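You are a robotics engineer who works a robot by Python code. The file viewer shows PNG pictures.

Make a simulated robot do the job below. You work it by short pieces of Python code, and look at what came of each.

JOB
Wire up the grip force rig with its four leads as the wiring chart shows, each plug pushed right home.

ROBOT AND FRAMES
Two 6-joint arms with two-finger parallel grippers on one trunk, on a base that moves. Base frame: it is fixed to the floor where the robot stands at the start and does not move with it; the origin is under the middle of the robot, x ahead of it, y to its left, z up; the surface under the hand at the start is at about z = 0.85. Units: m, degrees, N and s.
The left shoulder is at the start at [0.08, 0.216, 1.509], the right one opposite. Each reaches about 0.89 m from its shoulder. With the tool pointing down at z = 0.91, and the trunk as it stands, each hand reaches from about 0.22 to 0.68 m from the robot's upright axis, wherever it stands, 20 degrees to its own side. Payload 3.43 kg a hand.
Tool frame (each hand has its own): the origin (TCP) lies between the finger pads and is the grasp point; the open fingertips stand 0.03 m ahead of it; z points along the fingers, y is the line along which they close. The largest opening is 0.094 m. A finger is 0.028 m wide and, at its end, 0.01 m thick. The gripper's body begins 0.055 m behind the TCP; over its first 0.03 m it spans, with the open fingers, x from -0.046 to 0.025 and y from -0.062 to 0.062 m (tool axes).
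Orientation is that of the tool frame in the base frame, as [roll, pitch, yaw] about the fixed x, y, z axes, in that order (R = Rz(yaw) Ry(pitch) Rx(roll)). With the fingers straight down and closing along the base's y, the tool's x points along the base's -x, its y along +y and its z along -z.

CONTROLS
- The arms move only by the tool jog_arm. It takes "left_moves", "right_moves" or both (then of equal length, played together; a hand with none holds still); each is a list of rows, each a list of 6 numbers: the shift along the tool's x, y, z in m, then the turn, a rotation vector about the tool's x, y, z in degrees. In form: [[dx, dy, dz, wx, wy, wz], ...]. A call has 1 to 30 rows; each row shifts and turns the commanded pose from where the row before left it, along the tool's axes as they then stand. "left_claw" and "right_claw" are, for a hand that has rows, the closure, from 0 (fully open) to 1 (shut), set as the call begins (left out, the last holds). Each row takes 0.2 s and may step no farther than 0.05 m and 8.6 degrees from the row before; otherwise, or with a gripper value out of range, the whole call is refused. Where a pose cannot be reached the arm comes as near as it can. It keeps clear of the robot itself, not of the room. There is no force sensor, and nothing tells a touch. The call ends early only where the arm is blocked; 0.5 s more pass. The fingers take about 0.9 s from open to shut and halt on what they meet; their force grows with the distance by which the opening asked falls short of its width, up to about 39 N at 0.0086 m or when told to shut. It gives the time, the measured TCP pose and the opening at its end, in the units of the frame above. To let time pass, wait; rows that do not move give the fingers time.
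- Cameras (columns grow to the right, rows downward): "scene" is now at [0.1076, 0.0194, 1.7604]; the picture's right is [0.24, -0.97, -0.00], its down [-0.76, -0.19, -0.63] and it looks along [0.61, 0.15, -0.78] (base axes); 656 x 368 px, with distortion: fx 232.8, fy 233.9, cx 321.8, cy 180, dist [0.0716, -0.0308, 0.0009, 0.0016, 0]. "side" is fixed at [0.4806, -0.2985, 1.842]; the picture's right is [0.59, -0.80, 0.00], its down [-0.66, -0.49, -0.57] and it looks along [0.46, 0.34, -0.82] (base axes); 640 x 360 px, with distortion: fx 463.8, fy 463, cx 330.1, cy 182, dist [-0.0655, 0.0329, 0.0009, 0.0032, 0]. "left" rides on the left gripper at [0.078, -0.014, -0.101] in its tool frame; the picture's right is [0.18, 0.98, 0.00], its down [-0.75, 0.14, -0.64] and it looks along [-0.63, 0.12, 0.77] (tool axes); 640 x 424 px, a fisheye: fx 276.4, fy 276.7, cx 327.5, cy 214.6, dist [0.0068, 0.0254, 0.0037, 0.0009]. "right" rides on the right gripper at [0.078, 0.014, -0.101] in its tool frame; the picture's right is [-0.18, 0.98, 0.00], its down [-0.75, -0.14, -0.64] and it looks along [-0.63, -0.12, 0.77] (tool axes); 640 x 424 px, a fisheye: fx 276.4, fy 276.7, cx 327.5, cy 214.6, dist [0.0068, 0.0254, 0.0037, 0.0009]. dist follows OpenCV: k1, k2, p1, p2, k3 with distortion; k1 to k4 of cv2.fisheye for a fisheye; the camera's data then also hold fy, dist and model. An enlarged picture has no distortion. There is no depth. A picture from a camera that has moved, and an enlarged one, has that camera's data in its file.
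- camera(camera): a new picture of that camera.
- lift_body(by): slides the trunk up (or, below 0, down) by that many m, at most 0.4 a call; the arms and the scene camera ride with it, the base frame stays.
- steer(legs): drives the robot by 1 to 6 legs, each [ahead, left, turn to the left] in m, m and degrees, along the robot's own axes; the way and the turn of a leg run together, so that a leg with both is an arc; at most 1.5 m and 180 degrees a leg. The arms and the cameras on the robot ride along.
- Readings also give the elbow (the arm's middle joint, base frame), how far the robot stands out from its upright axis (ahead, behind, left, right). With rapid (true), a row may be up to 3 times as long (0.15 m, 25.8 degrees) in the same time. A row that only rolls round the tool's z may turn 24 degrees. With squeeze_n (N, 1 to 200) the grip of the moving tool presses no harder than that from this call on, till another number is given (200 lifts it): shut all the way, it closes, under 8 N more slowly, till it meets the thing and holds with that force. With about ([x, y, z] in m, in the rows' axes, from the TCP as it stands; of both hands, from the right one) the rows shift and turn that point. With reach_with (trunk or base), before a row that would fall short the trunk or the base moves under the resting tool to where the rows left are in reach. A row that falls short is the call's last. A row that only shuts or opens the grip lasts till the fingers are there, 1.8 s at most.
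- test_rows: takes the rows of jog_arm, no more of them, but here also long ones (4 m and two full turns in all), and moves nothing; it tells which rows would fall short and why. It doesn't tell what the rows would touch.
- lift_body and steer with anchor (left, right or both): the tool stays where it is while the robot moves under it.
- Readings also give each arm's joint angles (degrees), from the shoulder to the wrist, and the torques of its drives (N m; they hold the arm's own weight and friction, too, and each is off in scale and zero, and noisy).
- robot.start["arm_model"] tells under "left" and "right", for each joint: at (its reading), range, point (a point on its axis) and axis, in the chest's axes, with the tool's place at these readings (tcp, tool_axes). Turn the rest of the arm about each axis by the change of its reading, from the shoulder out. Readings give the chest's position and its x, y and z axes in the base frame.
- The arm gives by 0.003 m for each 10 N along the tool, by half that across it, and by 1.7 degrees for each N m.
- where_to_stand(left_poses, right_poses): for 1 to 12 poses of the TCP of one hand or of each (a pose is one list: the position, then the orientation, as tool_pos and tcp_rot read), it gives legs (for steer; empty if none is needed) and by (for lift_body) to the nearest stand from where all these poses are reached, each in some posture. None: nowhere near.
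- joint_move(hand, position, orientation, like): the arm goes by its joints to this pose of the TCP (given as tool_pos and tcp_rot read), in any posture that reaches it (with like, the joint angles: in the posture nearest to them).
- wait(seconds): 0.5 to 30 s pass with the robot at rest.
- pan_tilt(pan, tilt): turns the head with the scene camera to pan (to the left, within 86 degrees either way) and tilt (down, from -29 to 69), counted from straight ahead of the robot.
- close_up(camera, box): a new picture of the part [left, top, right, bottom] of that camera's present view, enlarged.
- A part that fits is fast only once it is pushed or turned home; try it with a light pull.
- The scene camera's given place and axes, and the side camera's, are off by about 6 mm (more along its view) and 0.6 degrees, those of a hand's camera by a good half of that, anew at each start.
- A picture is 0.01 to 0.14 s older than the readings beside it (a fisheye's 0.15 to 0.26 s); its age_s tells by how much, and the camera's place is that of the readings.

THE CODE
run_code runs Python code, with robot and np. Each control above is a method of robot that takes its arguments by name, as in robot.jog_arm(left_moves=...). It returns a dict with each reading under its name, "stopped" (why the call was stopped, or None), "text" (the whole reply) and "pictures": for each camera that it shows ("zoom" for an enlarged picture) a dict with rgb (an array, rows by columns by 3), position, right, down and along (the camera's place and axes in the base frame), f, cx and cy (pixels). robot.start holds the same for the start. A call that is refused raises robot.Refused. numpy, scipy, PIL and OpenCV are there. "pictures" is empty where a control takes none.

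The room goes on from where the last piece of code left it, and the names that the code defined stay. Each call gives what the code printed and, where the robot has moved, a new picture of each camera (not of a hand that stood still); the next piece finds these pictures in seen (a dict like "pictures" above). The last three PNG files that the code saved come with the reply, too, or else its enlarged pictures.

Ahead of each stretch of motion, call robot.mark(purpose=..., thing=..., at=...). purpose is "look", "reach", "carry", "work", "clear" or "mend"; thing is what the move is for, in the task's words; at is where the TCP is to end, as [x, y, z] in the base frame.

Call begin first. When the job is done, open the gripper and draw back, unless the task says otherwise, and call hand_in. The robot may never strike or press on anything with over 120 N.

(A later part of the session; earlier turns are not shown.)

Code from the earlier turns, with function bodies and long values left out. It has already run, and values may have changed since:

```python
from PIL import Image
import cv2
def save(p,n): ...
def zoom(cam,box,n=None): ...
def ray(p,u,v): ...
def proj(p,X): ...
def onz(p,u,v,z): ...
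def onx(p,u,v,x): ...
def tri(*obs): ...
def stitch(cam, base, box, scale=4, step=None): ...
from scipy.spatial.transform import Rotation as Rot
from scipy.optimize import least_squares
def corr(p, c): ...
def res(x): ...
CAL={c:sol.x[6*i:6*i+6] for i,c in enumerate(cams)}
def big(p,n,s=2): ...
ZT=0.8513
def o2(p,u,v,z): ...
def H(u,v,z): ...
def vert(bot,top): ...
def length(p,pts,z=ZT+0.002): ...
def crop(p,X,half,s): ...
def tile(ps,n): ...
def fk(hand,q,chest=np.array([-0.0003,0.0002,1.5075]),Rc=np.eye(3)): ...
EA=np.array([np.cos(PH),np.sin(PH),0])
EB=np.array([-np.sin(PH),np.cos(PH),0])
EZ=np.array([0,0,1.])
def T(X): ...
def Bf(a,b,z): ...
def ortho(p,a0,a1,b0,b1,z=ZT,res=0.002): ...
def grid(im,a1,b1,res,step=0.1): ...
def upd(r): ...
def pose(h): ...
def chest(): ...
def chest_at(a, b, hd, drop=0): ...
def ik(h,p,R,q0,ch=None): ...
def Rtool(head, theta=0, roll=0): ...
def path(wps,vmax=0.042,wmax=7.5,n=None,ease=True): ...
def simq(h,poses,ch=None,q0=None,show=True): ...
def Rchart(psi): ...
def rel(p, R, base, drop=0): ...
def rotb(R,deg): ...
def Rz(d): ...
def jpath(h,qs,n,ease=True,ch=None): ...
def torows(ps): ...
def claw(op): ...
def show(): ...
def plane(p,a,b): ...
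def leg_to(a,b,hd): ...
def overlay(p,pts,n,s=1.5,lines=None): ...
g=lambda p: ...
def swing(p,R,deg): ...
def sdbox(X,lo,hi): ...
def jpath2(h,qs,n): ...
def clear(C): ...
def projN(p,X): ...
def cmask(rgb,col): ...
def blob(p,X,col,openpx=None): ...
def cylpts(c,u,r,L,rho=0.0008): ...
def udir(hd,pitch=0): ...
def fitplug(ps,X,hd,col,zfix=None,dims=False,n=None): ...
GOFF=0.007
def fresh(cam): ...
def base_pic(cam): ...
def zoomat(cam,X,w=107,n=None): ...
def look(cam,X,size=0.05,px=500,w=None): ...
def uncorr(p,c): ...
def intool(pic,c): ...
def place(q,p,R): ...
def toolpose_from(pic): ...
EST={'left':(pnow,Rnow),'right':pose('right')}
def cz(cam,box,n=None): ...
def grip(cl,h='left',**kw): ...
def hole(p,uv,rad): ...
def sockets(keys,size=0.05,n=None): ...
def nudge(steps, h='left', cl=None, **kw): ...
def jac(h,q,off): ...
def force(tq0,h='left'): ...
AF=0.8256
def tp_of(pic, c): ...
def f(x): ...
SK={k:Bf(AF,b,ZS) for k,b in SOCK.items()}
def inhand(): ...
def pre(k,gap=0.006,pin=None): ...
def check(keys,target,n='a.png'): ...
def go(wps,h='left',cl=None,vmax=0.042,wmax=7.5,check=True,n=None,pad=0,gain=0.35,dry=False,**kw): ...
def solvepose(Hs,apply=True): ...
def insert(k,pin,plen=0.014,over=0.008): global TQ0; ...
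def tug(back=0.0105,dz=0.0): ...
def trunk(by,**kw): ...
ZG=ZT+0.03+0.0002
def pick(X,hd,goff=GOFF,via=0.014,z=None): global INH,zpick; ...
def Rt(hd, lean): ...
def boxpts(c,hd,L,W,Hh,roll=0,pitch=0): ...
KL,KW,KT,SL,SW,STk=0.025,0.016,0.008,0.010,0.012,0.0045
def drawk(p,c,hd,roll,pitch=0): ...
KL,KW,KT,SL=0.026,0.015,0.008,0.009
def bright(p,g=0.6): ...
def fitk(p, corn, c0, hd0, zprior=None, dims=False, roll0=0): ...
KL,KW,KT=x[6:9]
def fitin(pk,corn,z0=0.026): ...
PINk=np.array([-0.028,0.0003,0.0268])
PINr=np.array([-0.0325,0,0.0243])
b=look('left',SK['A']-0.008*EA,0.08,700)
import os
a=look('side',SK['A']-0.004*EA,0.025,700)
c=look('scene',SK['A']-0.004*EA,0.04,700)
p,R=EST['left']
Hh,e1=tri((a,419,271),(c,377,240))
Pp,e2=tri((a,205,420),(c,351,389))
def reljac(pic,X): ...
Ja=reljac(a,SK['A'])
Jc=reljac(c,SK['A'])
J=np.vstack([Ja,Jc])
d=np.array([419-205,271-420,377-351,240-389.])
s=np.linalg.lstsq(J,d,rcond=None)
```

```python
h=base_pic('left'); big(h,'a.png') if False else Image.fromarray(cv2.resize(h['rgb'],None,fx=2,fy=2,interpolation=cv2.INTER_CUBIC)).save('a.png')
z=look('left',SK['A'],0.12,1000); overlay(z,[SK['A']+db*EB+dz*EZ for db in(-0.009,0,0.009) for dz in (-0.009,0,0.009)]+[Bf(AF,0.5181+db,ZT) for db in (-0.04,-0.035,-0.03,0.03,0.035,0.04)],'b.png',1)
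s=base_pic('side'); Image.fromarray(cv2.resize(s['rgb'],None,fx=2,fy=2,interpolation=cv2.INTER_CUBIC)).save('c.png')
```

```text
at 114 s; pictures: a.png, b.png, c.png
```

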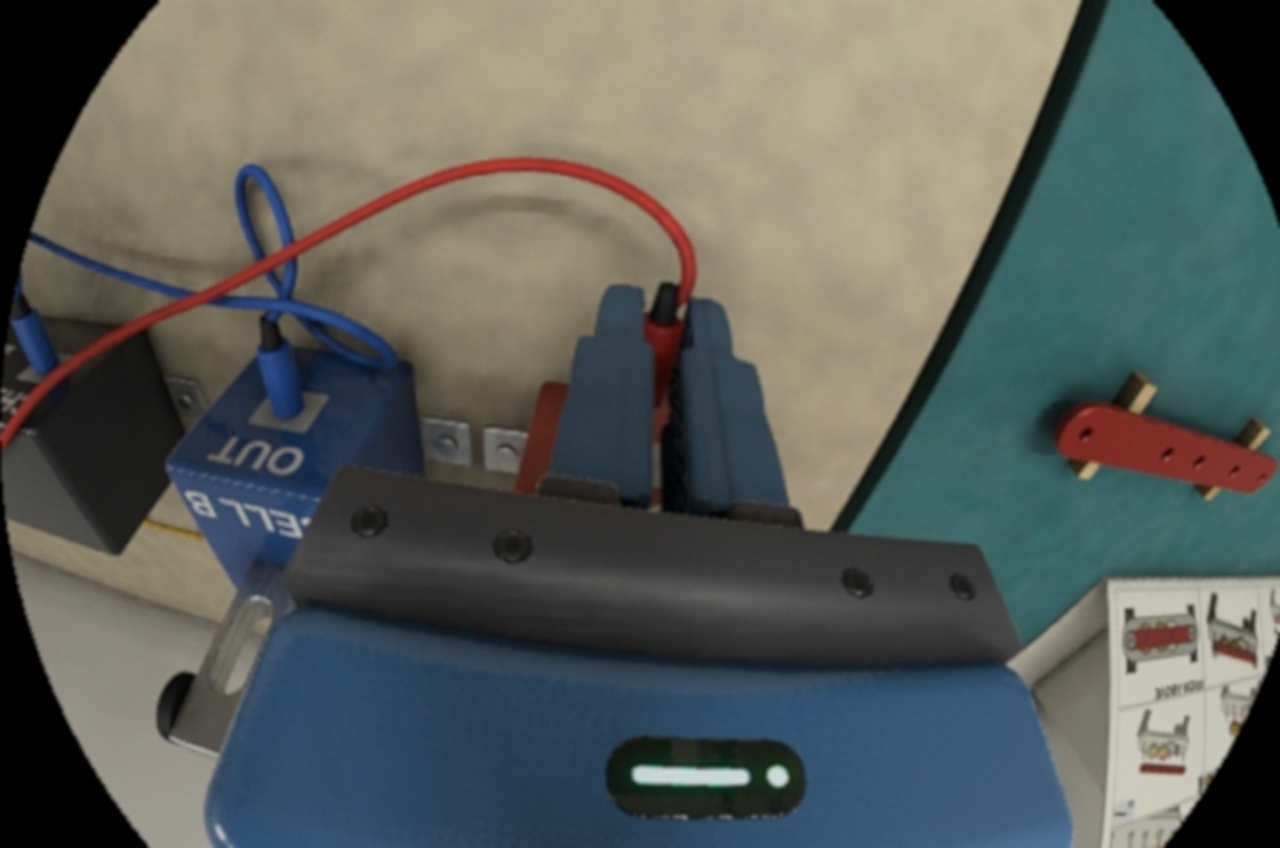

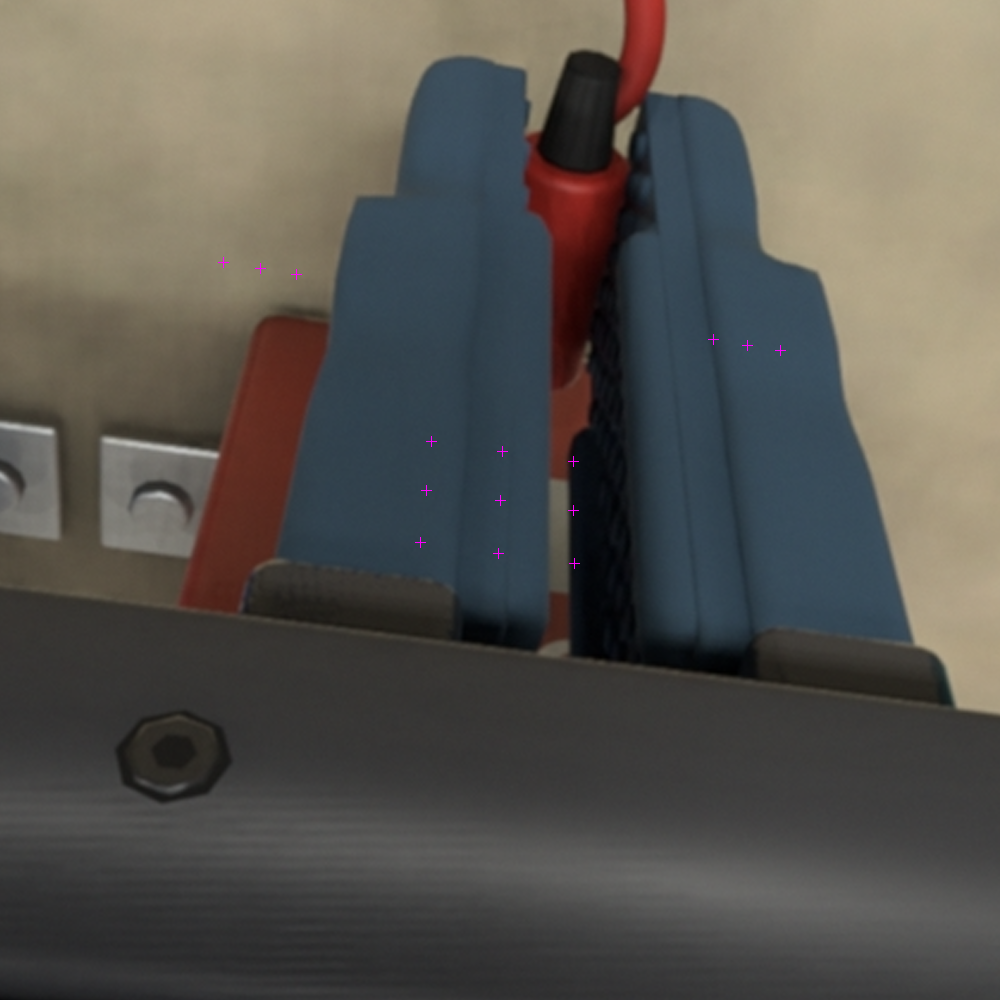

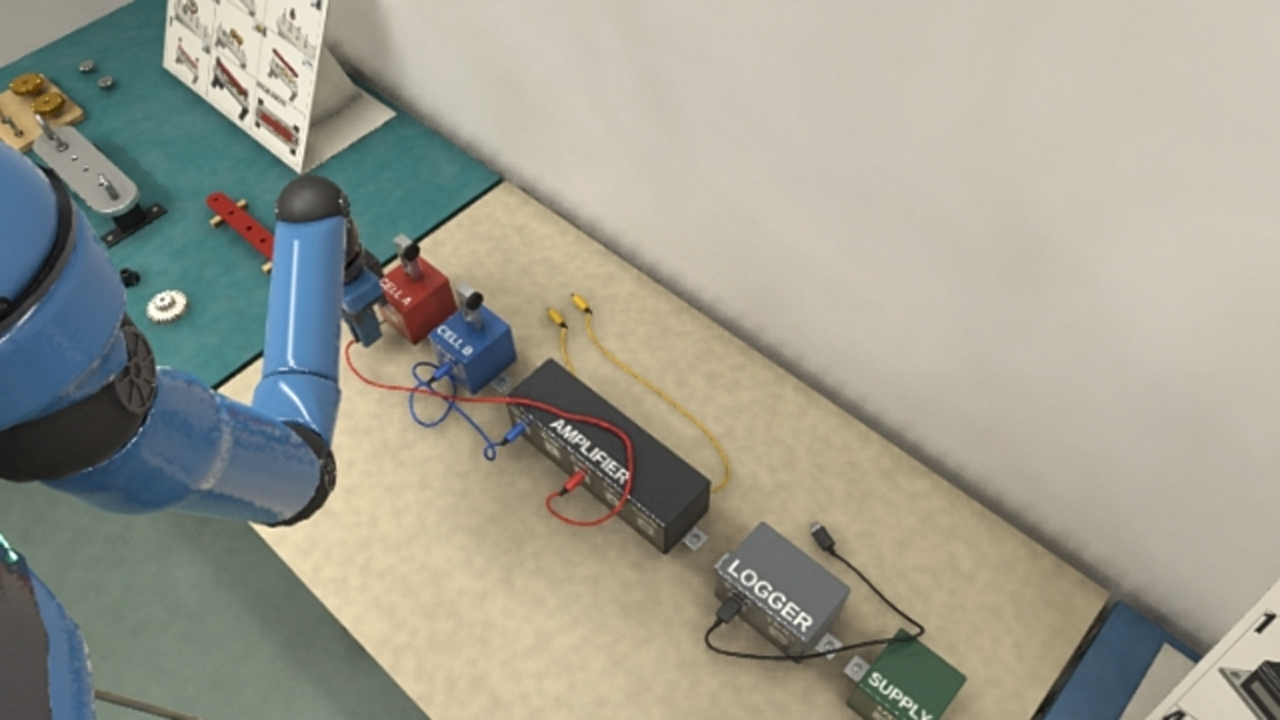

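```python
for k in SK: print(k,T(SK[k]))
zb=look('left',SK['B'],0.05,800); overlay(zb,[SK['B']+db*EB+dz*EZ for db in(-0.01,0,0.01) for dz in (-0.01,0,0.01)],'a.png',1)
z2=look('left',Bf(AF,0.458,ZT),0.12,1000); overlay(z2,[Bf(AF,b_,ZT) for b_ in np.arange(0.38,0.50,0.01)],'b.png',1)
z3=look('left',SK['A']+0.006*EB,0.04,800); overlay(z3,[SK['A']+db*EB+dz*EZ for db in(0,0.006,0.01) for dz in (-0.01,0,0.01)],'c.png',1)
```

```text
A [0.8256 0.5181 0.8915]
B [0.8256 0.3984 0.8915]
CH1 [0.8256 0.2634 0.8915]
CH2 [0.8256 0.2134 0.8915]
CH3 [0.8256 0.1634 0.8915]
DC [0.8256 0.1134 0.8915]
AD [0.8256 0.0634 0.8915]
LD [ 0.8256 -0.0681  0.8915]
TRIG [ 0.8256 -0.1236  0.8915]
SUP [ 0.8256 -0.2551  0.8915]
at 114 s; pictures: a.png, b.png, c.png
```

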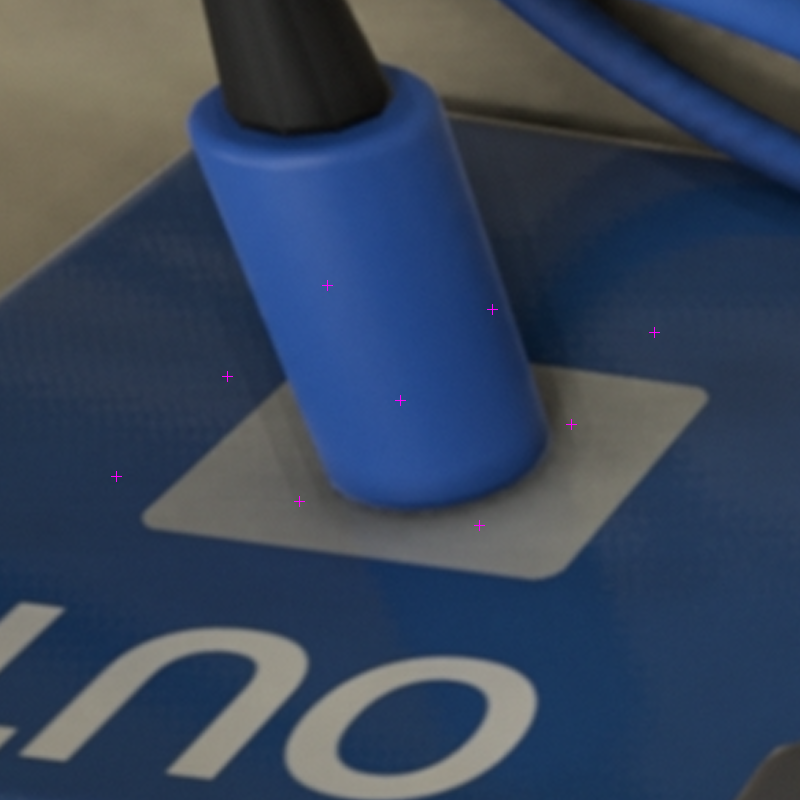

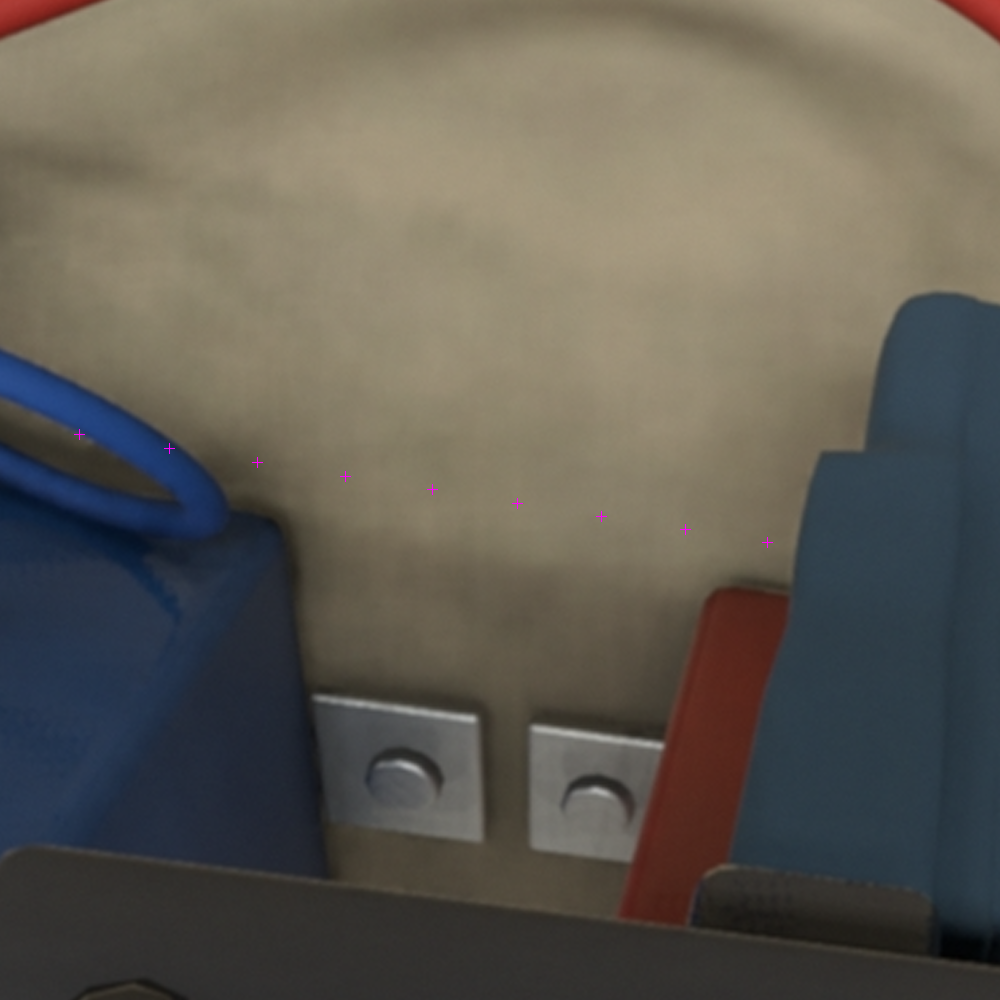

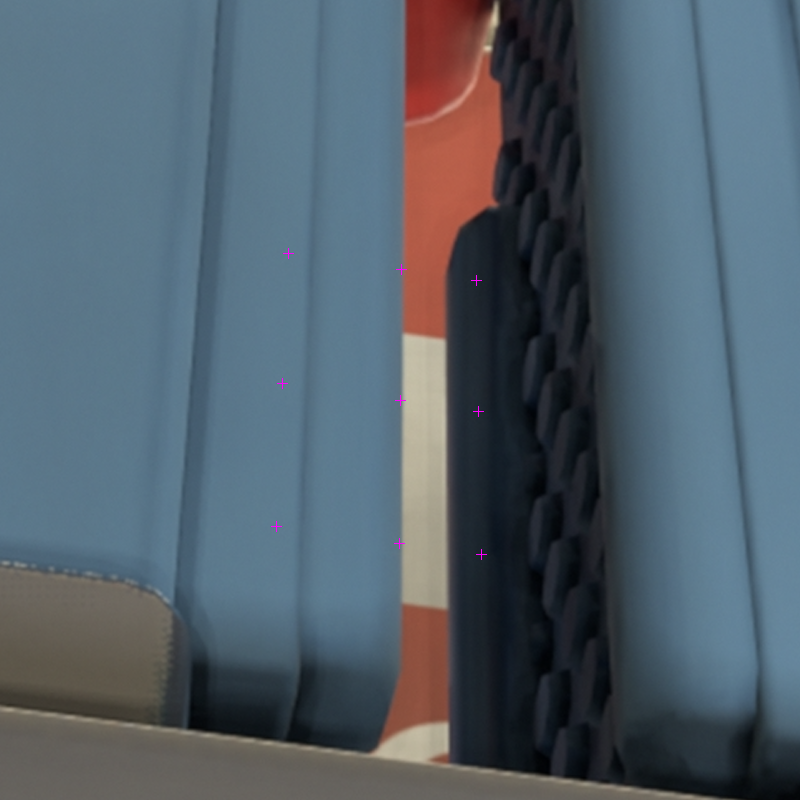

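```python
p0,R0=EST['left']
pm,Rm=pose('left'); print('reading-EST',T(pm-p0)*1000,np.degrees(T(Rot.from_matrix(Rm@R0.T).as_rotvec())))
def linedist(q,X1,X2,uv):
    u1,u2=proj(q,X1),proj(q,X2); d=(u2-u1)/np.linalg.norm(u2-u1); return float(d[0]*(uv[1]-u1[1])-d[1]*(uv[0]-u1[0]))
def fA(x,usefix=True):
    pp=p0+x[:3]; RR=Rot.from_rotvec(x[3:6]).as_matrix()@R0; w,h=x[6:8]; dp=x[8:11]
    r=list((pp-pm)/0.0015)+list(x[3:6]/np.radians(0.25))+list(dp/np.array([0.0006,0.0003,0.0004]))
    q=place(intool(zb,CAL['left']),pp,RR); C=lambda k,sb,sz: SK[k]+sb*w*EB+sz*h*EZ
    for (sb,sz),uv in {(-1,1):(133,526),(1,1):(553,583),(1,-1):(716,388)}.items(): r+=list((proj(q,C('B',sb,sz))-uv)/6)
    r.append(linedist(q,C('B',-1,-1),C('B',1,-1),(535,364))/4); r.append(linedist(q,C('B',-1,-1),C('B',-1,1),(286,382))/4)
    q=place(intool(z3,CAL['left']),pp,RR)
    r.append(linedist(q,C('A',-1,-1),C('A',1,-1),(424,335.5))/3); r.append(linedist(q,C('A',-1,1),C('A',1,1),(424,606))/3)
    S=pp+RR@(PINr+dp+np.array([0.0015,0,0]))
    if usefix:
        r+=list((proj(a,SK['A'])-proj(a,S)-np.array([214,-149]))/6); r+=list((proj(c,SK['A'])-proj(c,S)-np.array([26,-149]))/8)
    return np.array(r)
for u in (False,True):
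    s=least_squares(fA,np.r_[np.zeros(6),0.011,0.01,0,0,0],x_scale=0.001,args=(u,))
    pp=p0+s.x[:3]; RR=Rot.from_rotvec(s.x[3:6]).as_matrix()@R0
    print(T(s.x[:3])*1000,np.degrees(T(s.x[3:6])),s.x[6:]*1000,s.fun.round(1)); print(' tip to hole',T(SK['A']-(pp+RR@(PINr+s.x[8:11])))*1000)
```

```text
reading-EST [-1.0826 -0.6266 -1.3   ] [ 0.13   -0.0001 -0.0325]
[-2.7242 -2.2485 -1.5339] [-0.0731  0.0144 -0.0402] [11.6972  9.7631  0.     -0.      0.    ] [-1.2 -1.  -0.2 -0.3  0.1 -0.2  0.  -0.   0.  -0.2 -0.  -0.1 -0.2 -0.1
  0.3  0.   0.   0.1  0. ]
 tip to hole [9.3132 2.6199 2.2421]
[-4.2622 -0.4001  0.2794] [-0.1739  0.063  -0.1916] [11.8947  9.913  -2.5718  0.2977 -0.9959] [-2.1  0.4  1.1 -0.7  0.3 -0.8 -4.3  1.  -2.5 -0.4 -0.1 -0.4 -0.3 -0.2
  0.2  0.  -0.1  0.8  0.7 -0.7 -2.   1.2 -1.6]
 tip to hole [ 8.298   0.61   -0.5365]
at 114 s; pictures: none, as the robot has not moved
```

```python
def drawplug(pic,p,R,pin,plen=0.014,pr=0.0015,col=(0,255,0)):
    im=pic['rgb'].copy(); th=np.linspace(0,2*np.pi,40)
    for x,r in ((pin[0],pr),(pin[0]+plen,pr),(pin[0]+plen,0.006),(pin[0]+plen+0.026,0.006)):
        P=[p+R@np.array([x,pin[1]+r*np.cos(t),pin[2]+r*np.sin(t)]) for t in th]
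        uv=np.array([proj(pic,X) for X in P]); cv2.polylines(im,[np.round(uv*16).astype(np.int32)],False,col,1,cv2.LINE_AA,4)
    return dict(rgb=im)
Xp=p0+R0@np.array([-0.01,0,0.0243])
zh=look('left',Xp,0.06,800); zs=look('side',Xp,0.08,800)
tile([drawplug(zh,p0,R0,PINr),drawplug(zs,p0,R0,PINr)],'a.png'); print(CAL, EST['left'][1].round(4), Rtool(0).round(4))
```

```text
{'side': array([ 0.0049, -0.0054,  0.005 ,  0.0014, -0.0012, -0.0021]), 'scene': array([-0.0121, -0.0067,  0.0081, -0.0022,  0.0016,  0.0085]), 'left': array([-0.0081,  0.0012, -0.0042, -0.0009,  0.0018, -0.0007]), 'right': array([-0.0018, -0.0015, -0.0035, -0.0007, -0.0025, -0.0031])} [[-0.9955  0.0953  0.0001]
 [ 0.0953  0.9954  0.0012]
 [-0.      0.0012 -1.    ]] [[-0.9955  0.095   0.    ]
 [ 0.095   0.9955  0.    ]
 [ 0.      0.     -1.    ]]
at 114 s; pictures: a.png
```

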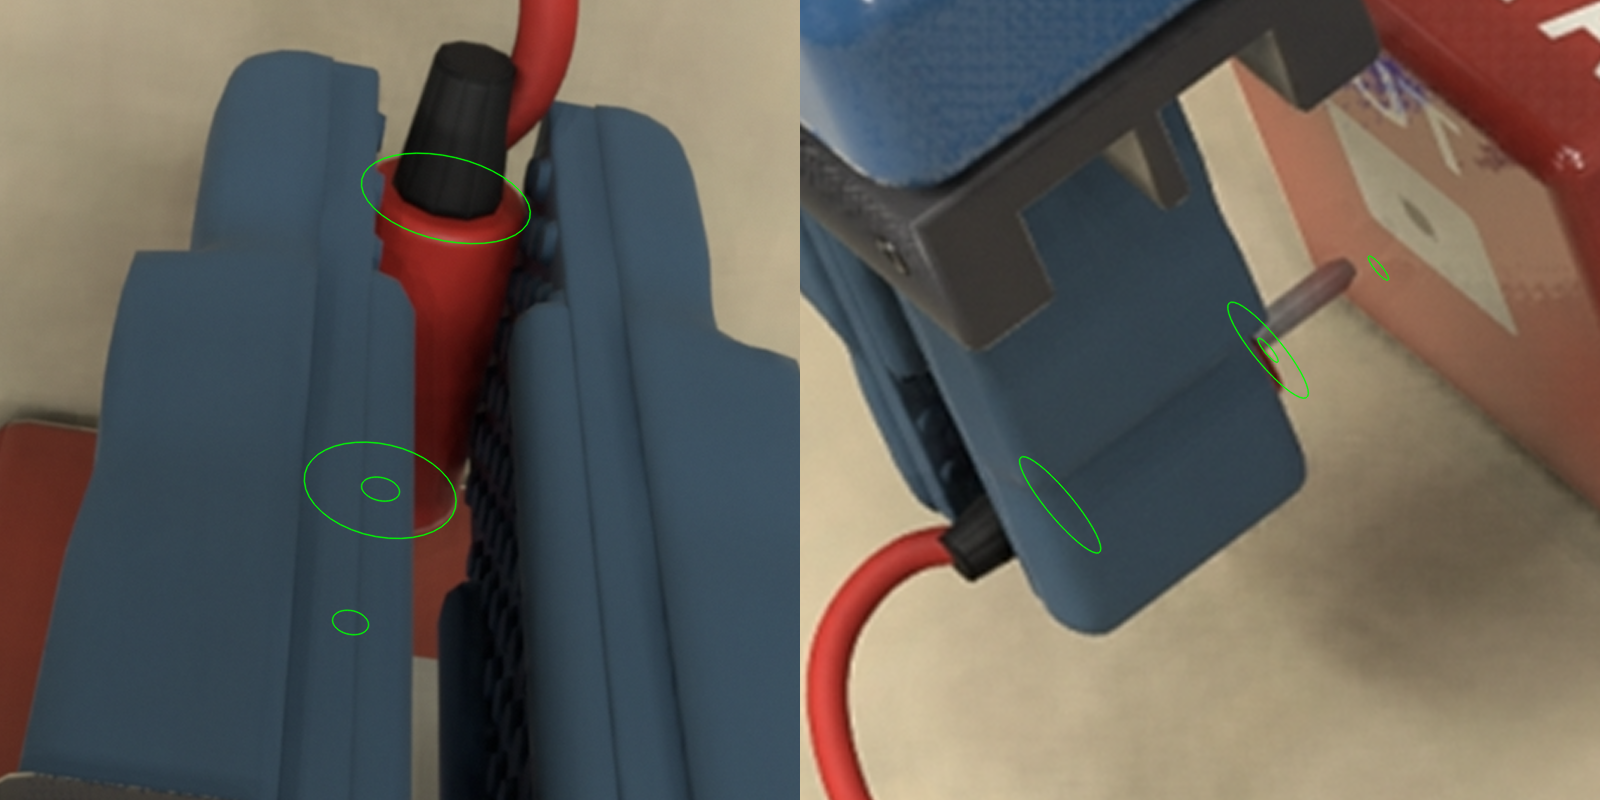

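```python
r=robot.camera(camera='left'); print(r['text'][:500]); print({k:v for k,v in r['pictures']['left'].items() if k!='rgb'})
upd(robot.wait(seconds=0.5)); show()
zh2=look('left',Xp,0.06,800); zs2=look('side',Xp,0.08,800)
tile([drawplug(zh2,p0,R0,PINr),drawplug(zs2,p0,R0,PINr)],'a.png')
```

```text
taken
{'position': array([0.7525, 0.4343, 1.016 ]), 'right': array([-0.0903,  0.9959,  0.002 ]), 'down': array([0.7627, 0.0678, 0.6431]), 'along': array([ 0.6403,  0.0596, -0.7658]), 'f': 276.4, 'cx': 327.5, 'cy': 214.6, 'fy': 276.7, 'dist': array([0.0068, 0.0254, 0.0037, 0.0009]), 'model': 'fisheye', 'age_s': 0.209}
left T [0.7852 0.5169 0.9139] open 0.0103 q [  72.2   14.2    0.    86.8    0.  -100.9  -47.2]
right T [ 0.4042 -0.7279  1.1549] open 0.0069 q [  67.8   30.2    0.    98.3   40.7 -109.5  -17.7]
chest [0.3209 0.0296 1.4383] hd -24.92 base [0.3206, -0.0016, -30.4] t 114.4
at 114 s; pictures: scene, side, a.png
```

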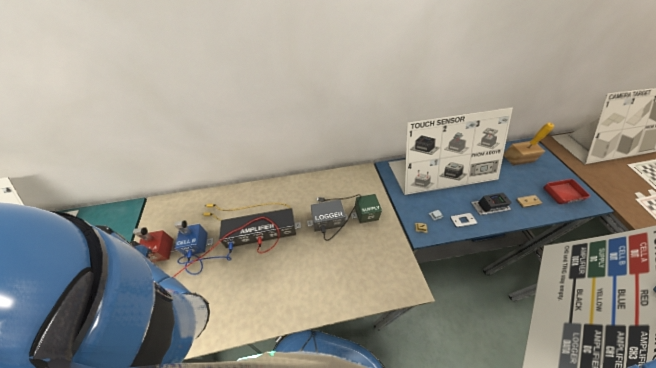

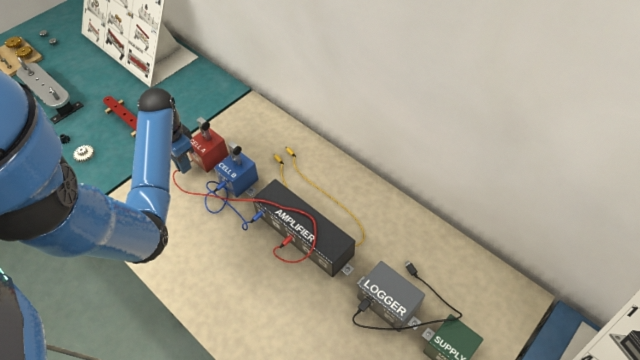

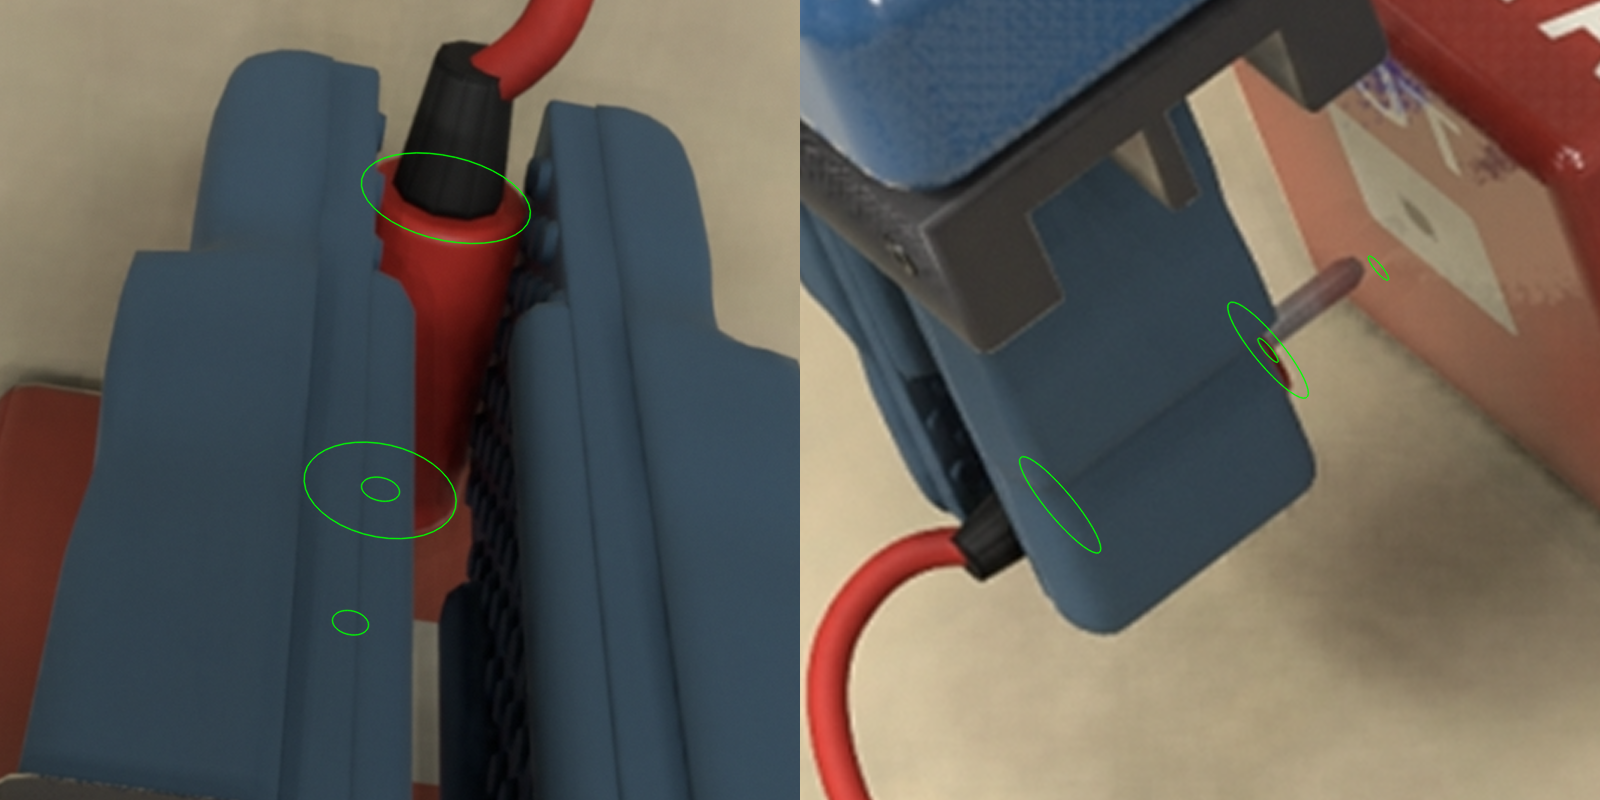

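```python
a=look('side',SK['A']-0.004*EA,0.025,700); c=look('scene',SK['A']-0.004*EA,0.04,700)
tile([a,c],'a.png')
zb=look('left',SK['B'],0.05,800); overlay(zb,[SK['B']+db*EB+dz*EZ for db in(-0.0118,0,0.0118) for dz in (-0.0098,0,0.0098)],'b.png',1)
z3=look('left',SK['A']+0.006*EB,0.04,800); overlay(z3,[SK['A']+db*EB+dz*EZ for db in(0,0.007,0.0118) for dz in (-0.0098,0,0.0098)],'c.png',1)
```

```text
at 114 s; pictures: a.png, b.png, c.png
```

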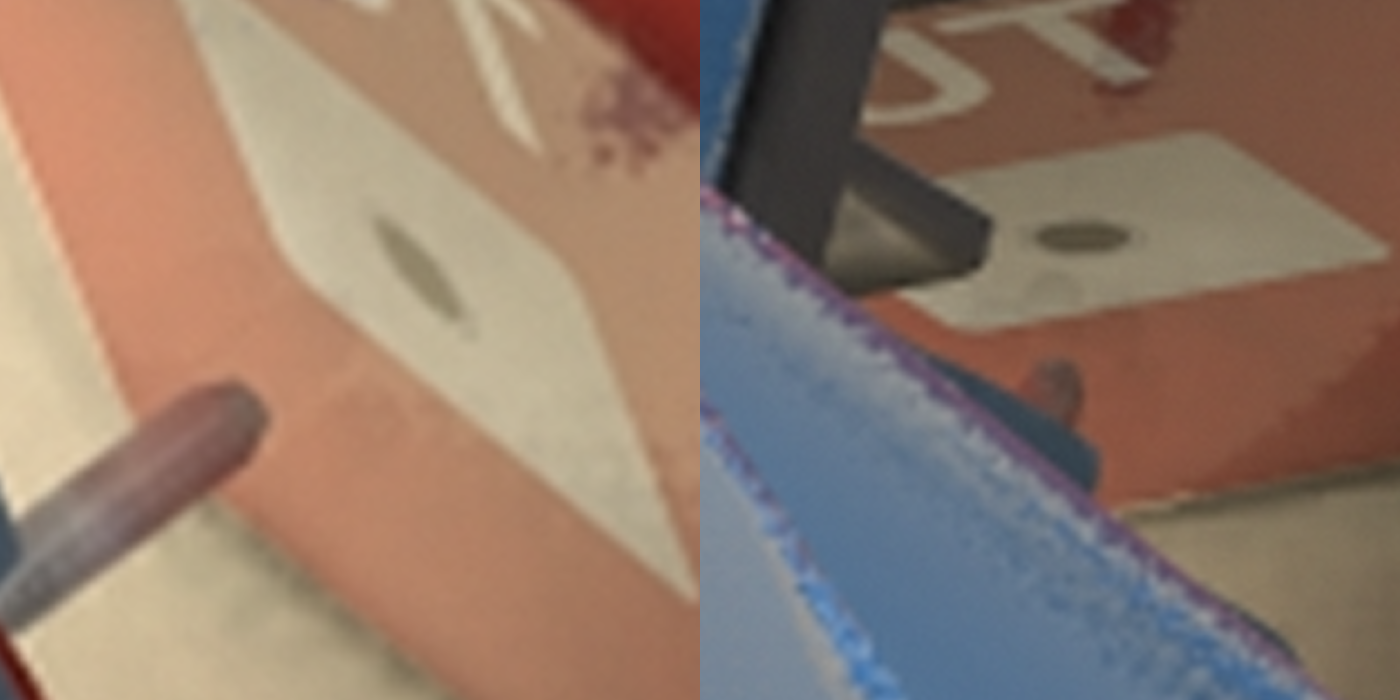

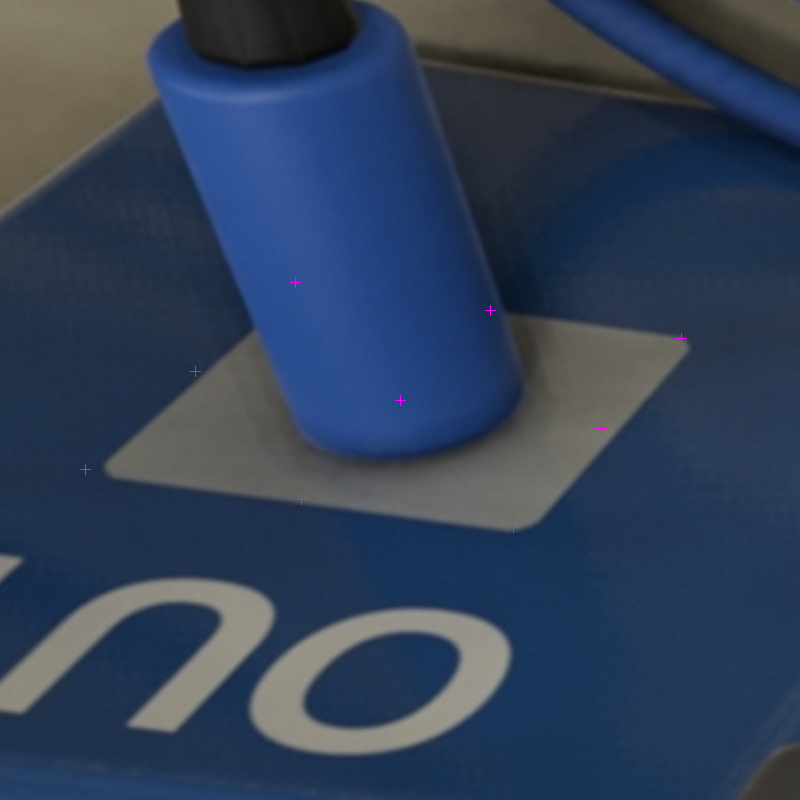

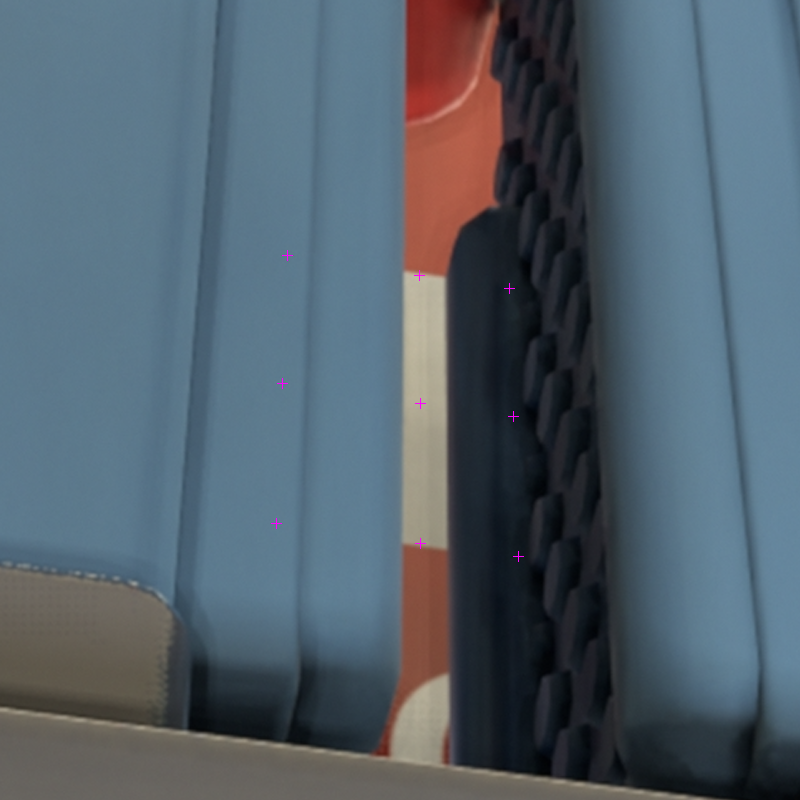

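```python
robot.mark(purpose='work',thing='red plug into CELL A OUT',at=list(pre('A',-0.014,PINr)))
pinA=PINr+np.array([0.0003,0,-0.0003])
insert('A',pinA)
a=look('side',SK['A']-0.008*EA,0.05,700); tile([a,inhand()],'a.png')
```

```text
tip to hole mm [6.88 0.32 0.4 ]
at [0.8089 0.5185 0.9137] err mm [-6.5  0.4 -1.8] [-0.07  0.8   0.37] open 0.0103 tq [-5.53, 16.51, 0.39, 8.04, 3.81, 2.63, 0.23] t 116.1
force (array([19.6, -2.1, -0.8]), array([ 0.75,  0.6 , -0.52,  0.14, -0.02,  0.02]))
body front to face mm (reading) -1.2
at 116 s; pictures: scene, left, side, a.png
```

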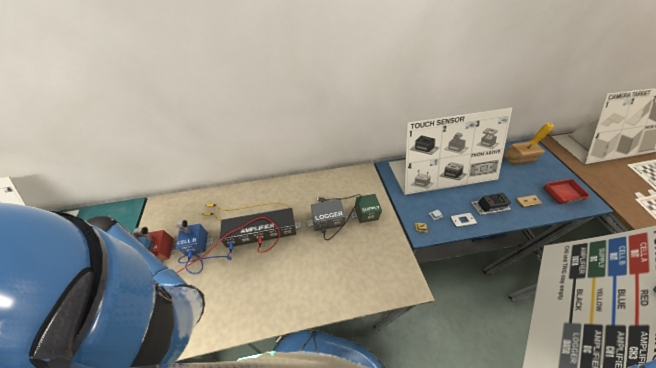

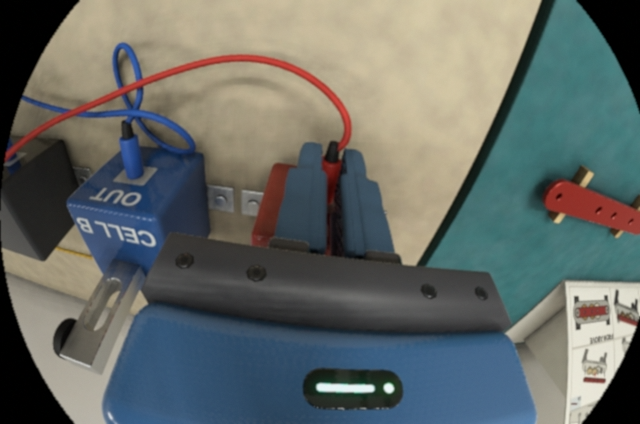

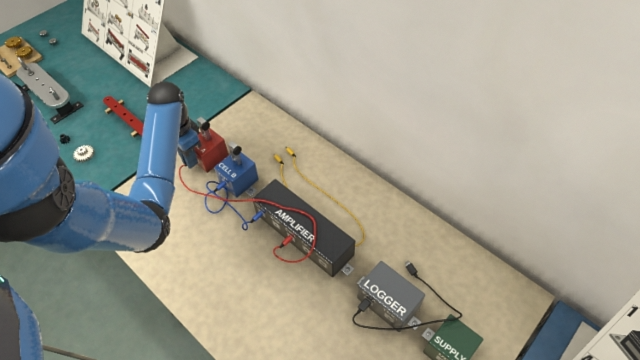

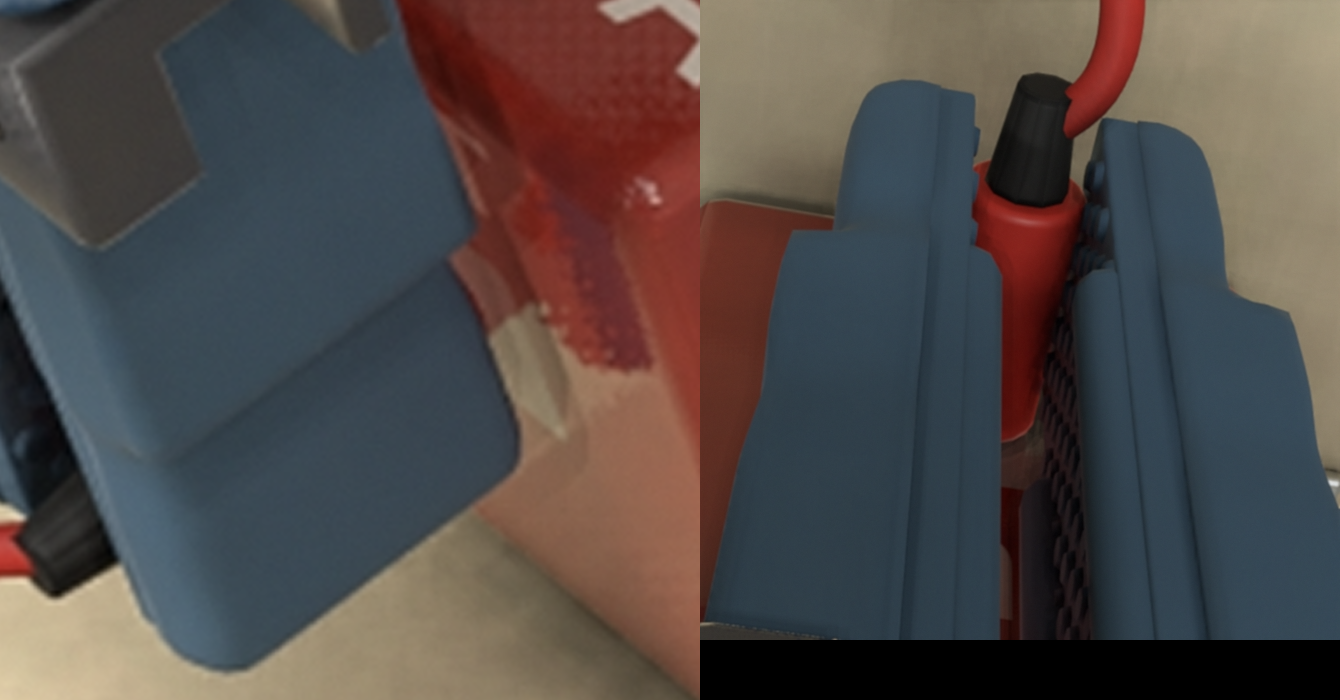

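```python
tug()
k2=Bf(0.96,-0.085,ZT+0.004)
ps=look('side',k2,0.08,800); pc=look('scene',k2,0.08,800); tile([ps,pc],'a.png')
print(KL,KW,KT,SL,SW,STk,ZG,GOFF,PINk)
```

```text
at [0.8085 0.5185 0.9134] err mm [ 3.6  0.5 -2.1] [0.23 0.   0.17] open 0.0103 tq [0.96, 10.15, 0.46, 6.73, 0.06, -0.82, 0.27] t 116.8
force (array([-2.6, -1.6,  4.1]), array([-0.2 ,  0.33, -0.2 , -0.03, -0.02,  0.05])) moved back mm 0.4
0.025484306664323084 0.016197520952158845 0.007949353641964961 0.009 0.012 0.0045 0.8815 0.007 [-0.028   0.0003  0.0268]
at 117 s; pictures: scene, side, a.png
```

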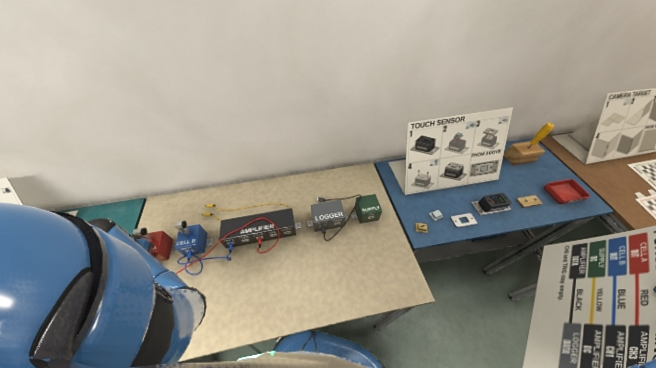

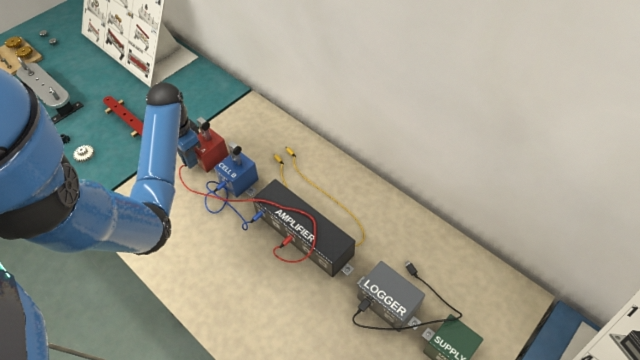

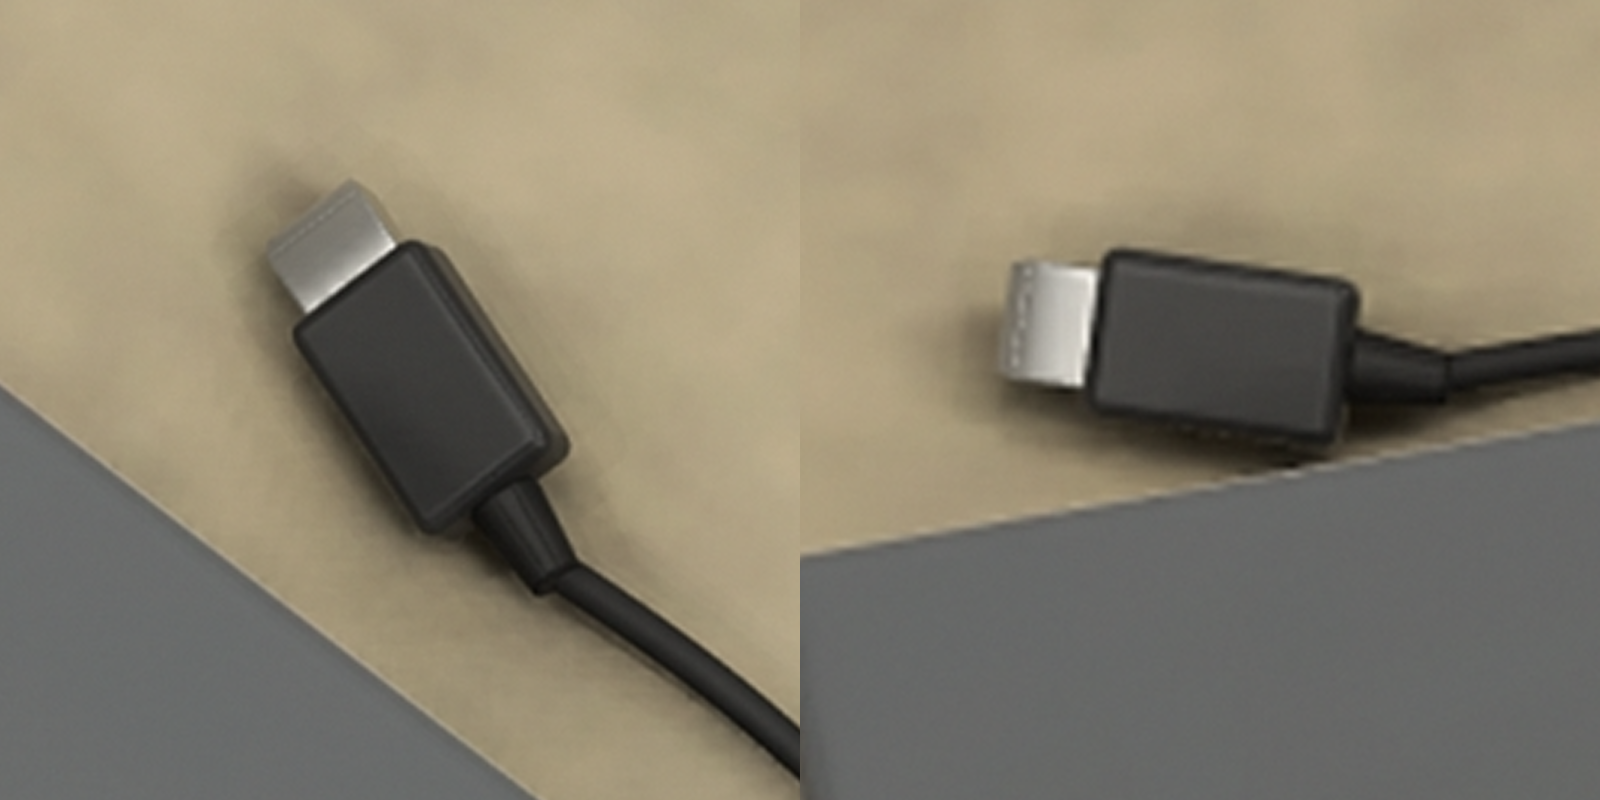

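```python
x=fitk(ps,{(1,1,1):(290,326),(1,-1,1):(412,236),(-1,1,1):(424,538),(-1,-1,1):(546,446),(-1,-1,-1):(575,452)},k2,70,zprior=ZT)
x2=fitk(pc,{(1,1,1):(285,405),(1,-1,1):(308,246),(-1,1,1):(540,440),(-1,-1,1):(562,282)},k2,70,zprior=ZT)
tile([drawk(ps,Bf(*x[:3]),x[3],x[4],x[5]),drawk(pc,Bf(*x2[:3]),x2[3],x2[4],x2[5])],'a.png')
v1=look('side',Bf(0.86,0.0,0.9),0.55,1100); v2=look('scene',Bf(0.86,0.0,0.9),0.55,1100); save(v1,'b.png'); save(v2,'c.png')
```

```text
fit [  0.9612  -0.0875   0.8595  67.2499 -37.9047  -0.4603   0.0255   0.0162
   0.0079] [-0.5  0.2 -0.2 -1.2 -1.   0.7  0.1 -0.1  1.5  0.3 -0.  -0.1 -0.  -0.1]
fit [  0.9629  -0.088    0.8586  71.8794 -19.59     4.0158   0.0255   0.0162
   0.0079] [-0.2 -0.1 -0.1  0.1  0.1  0.1  0.1 -0.1 -0.   0.  -0.  -0. ]
at 117 s; pictures: a.png, b.png, c.png
```

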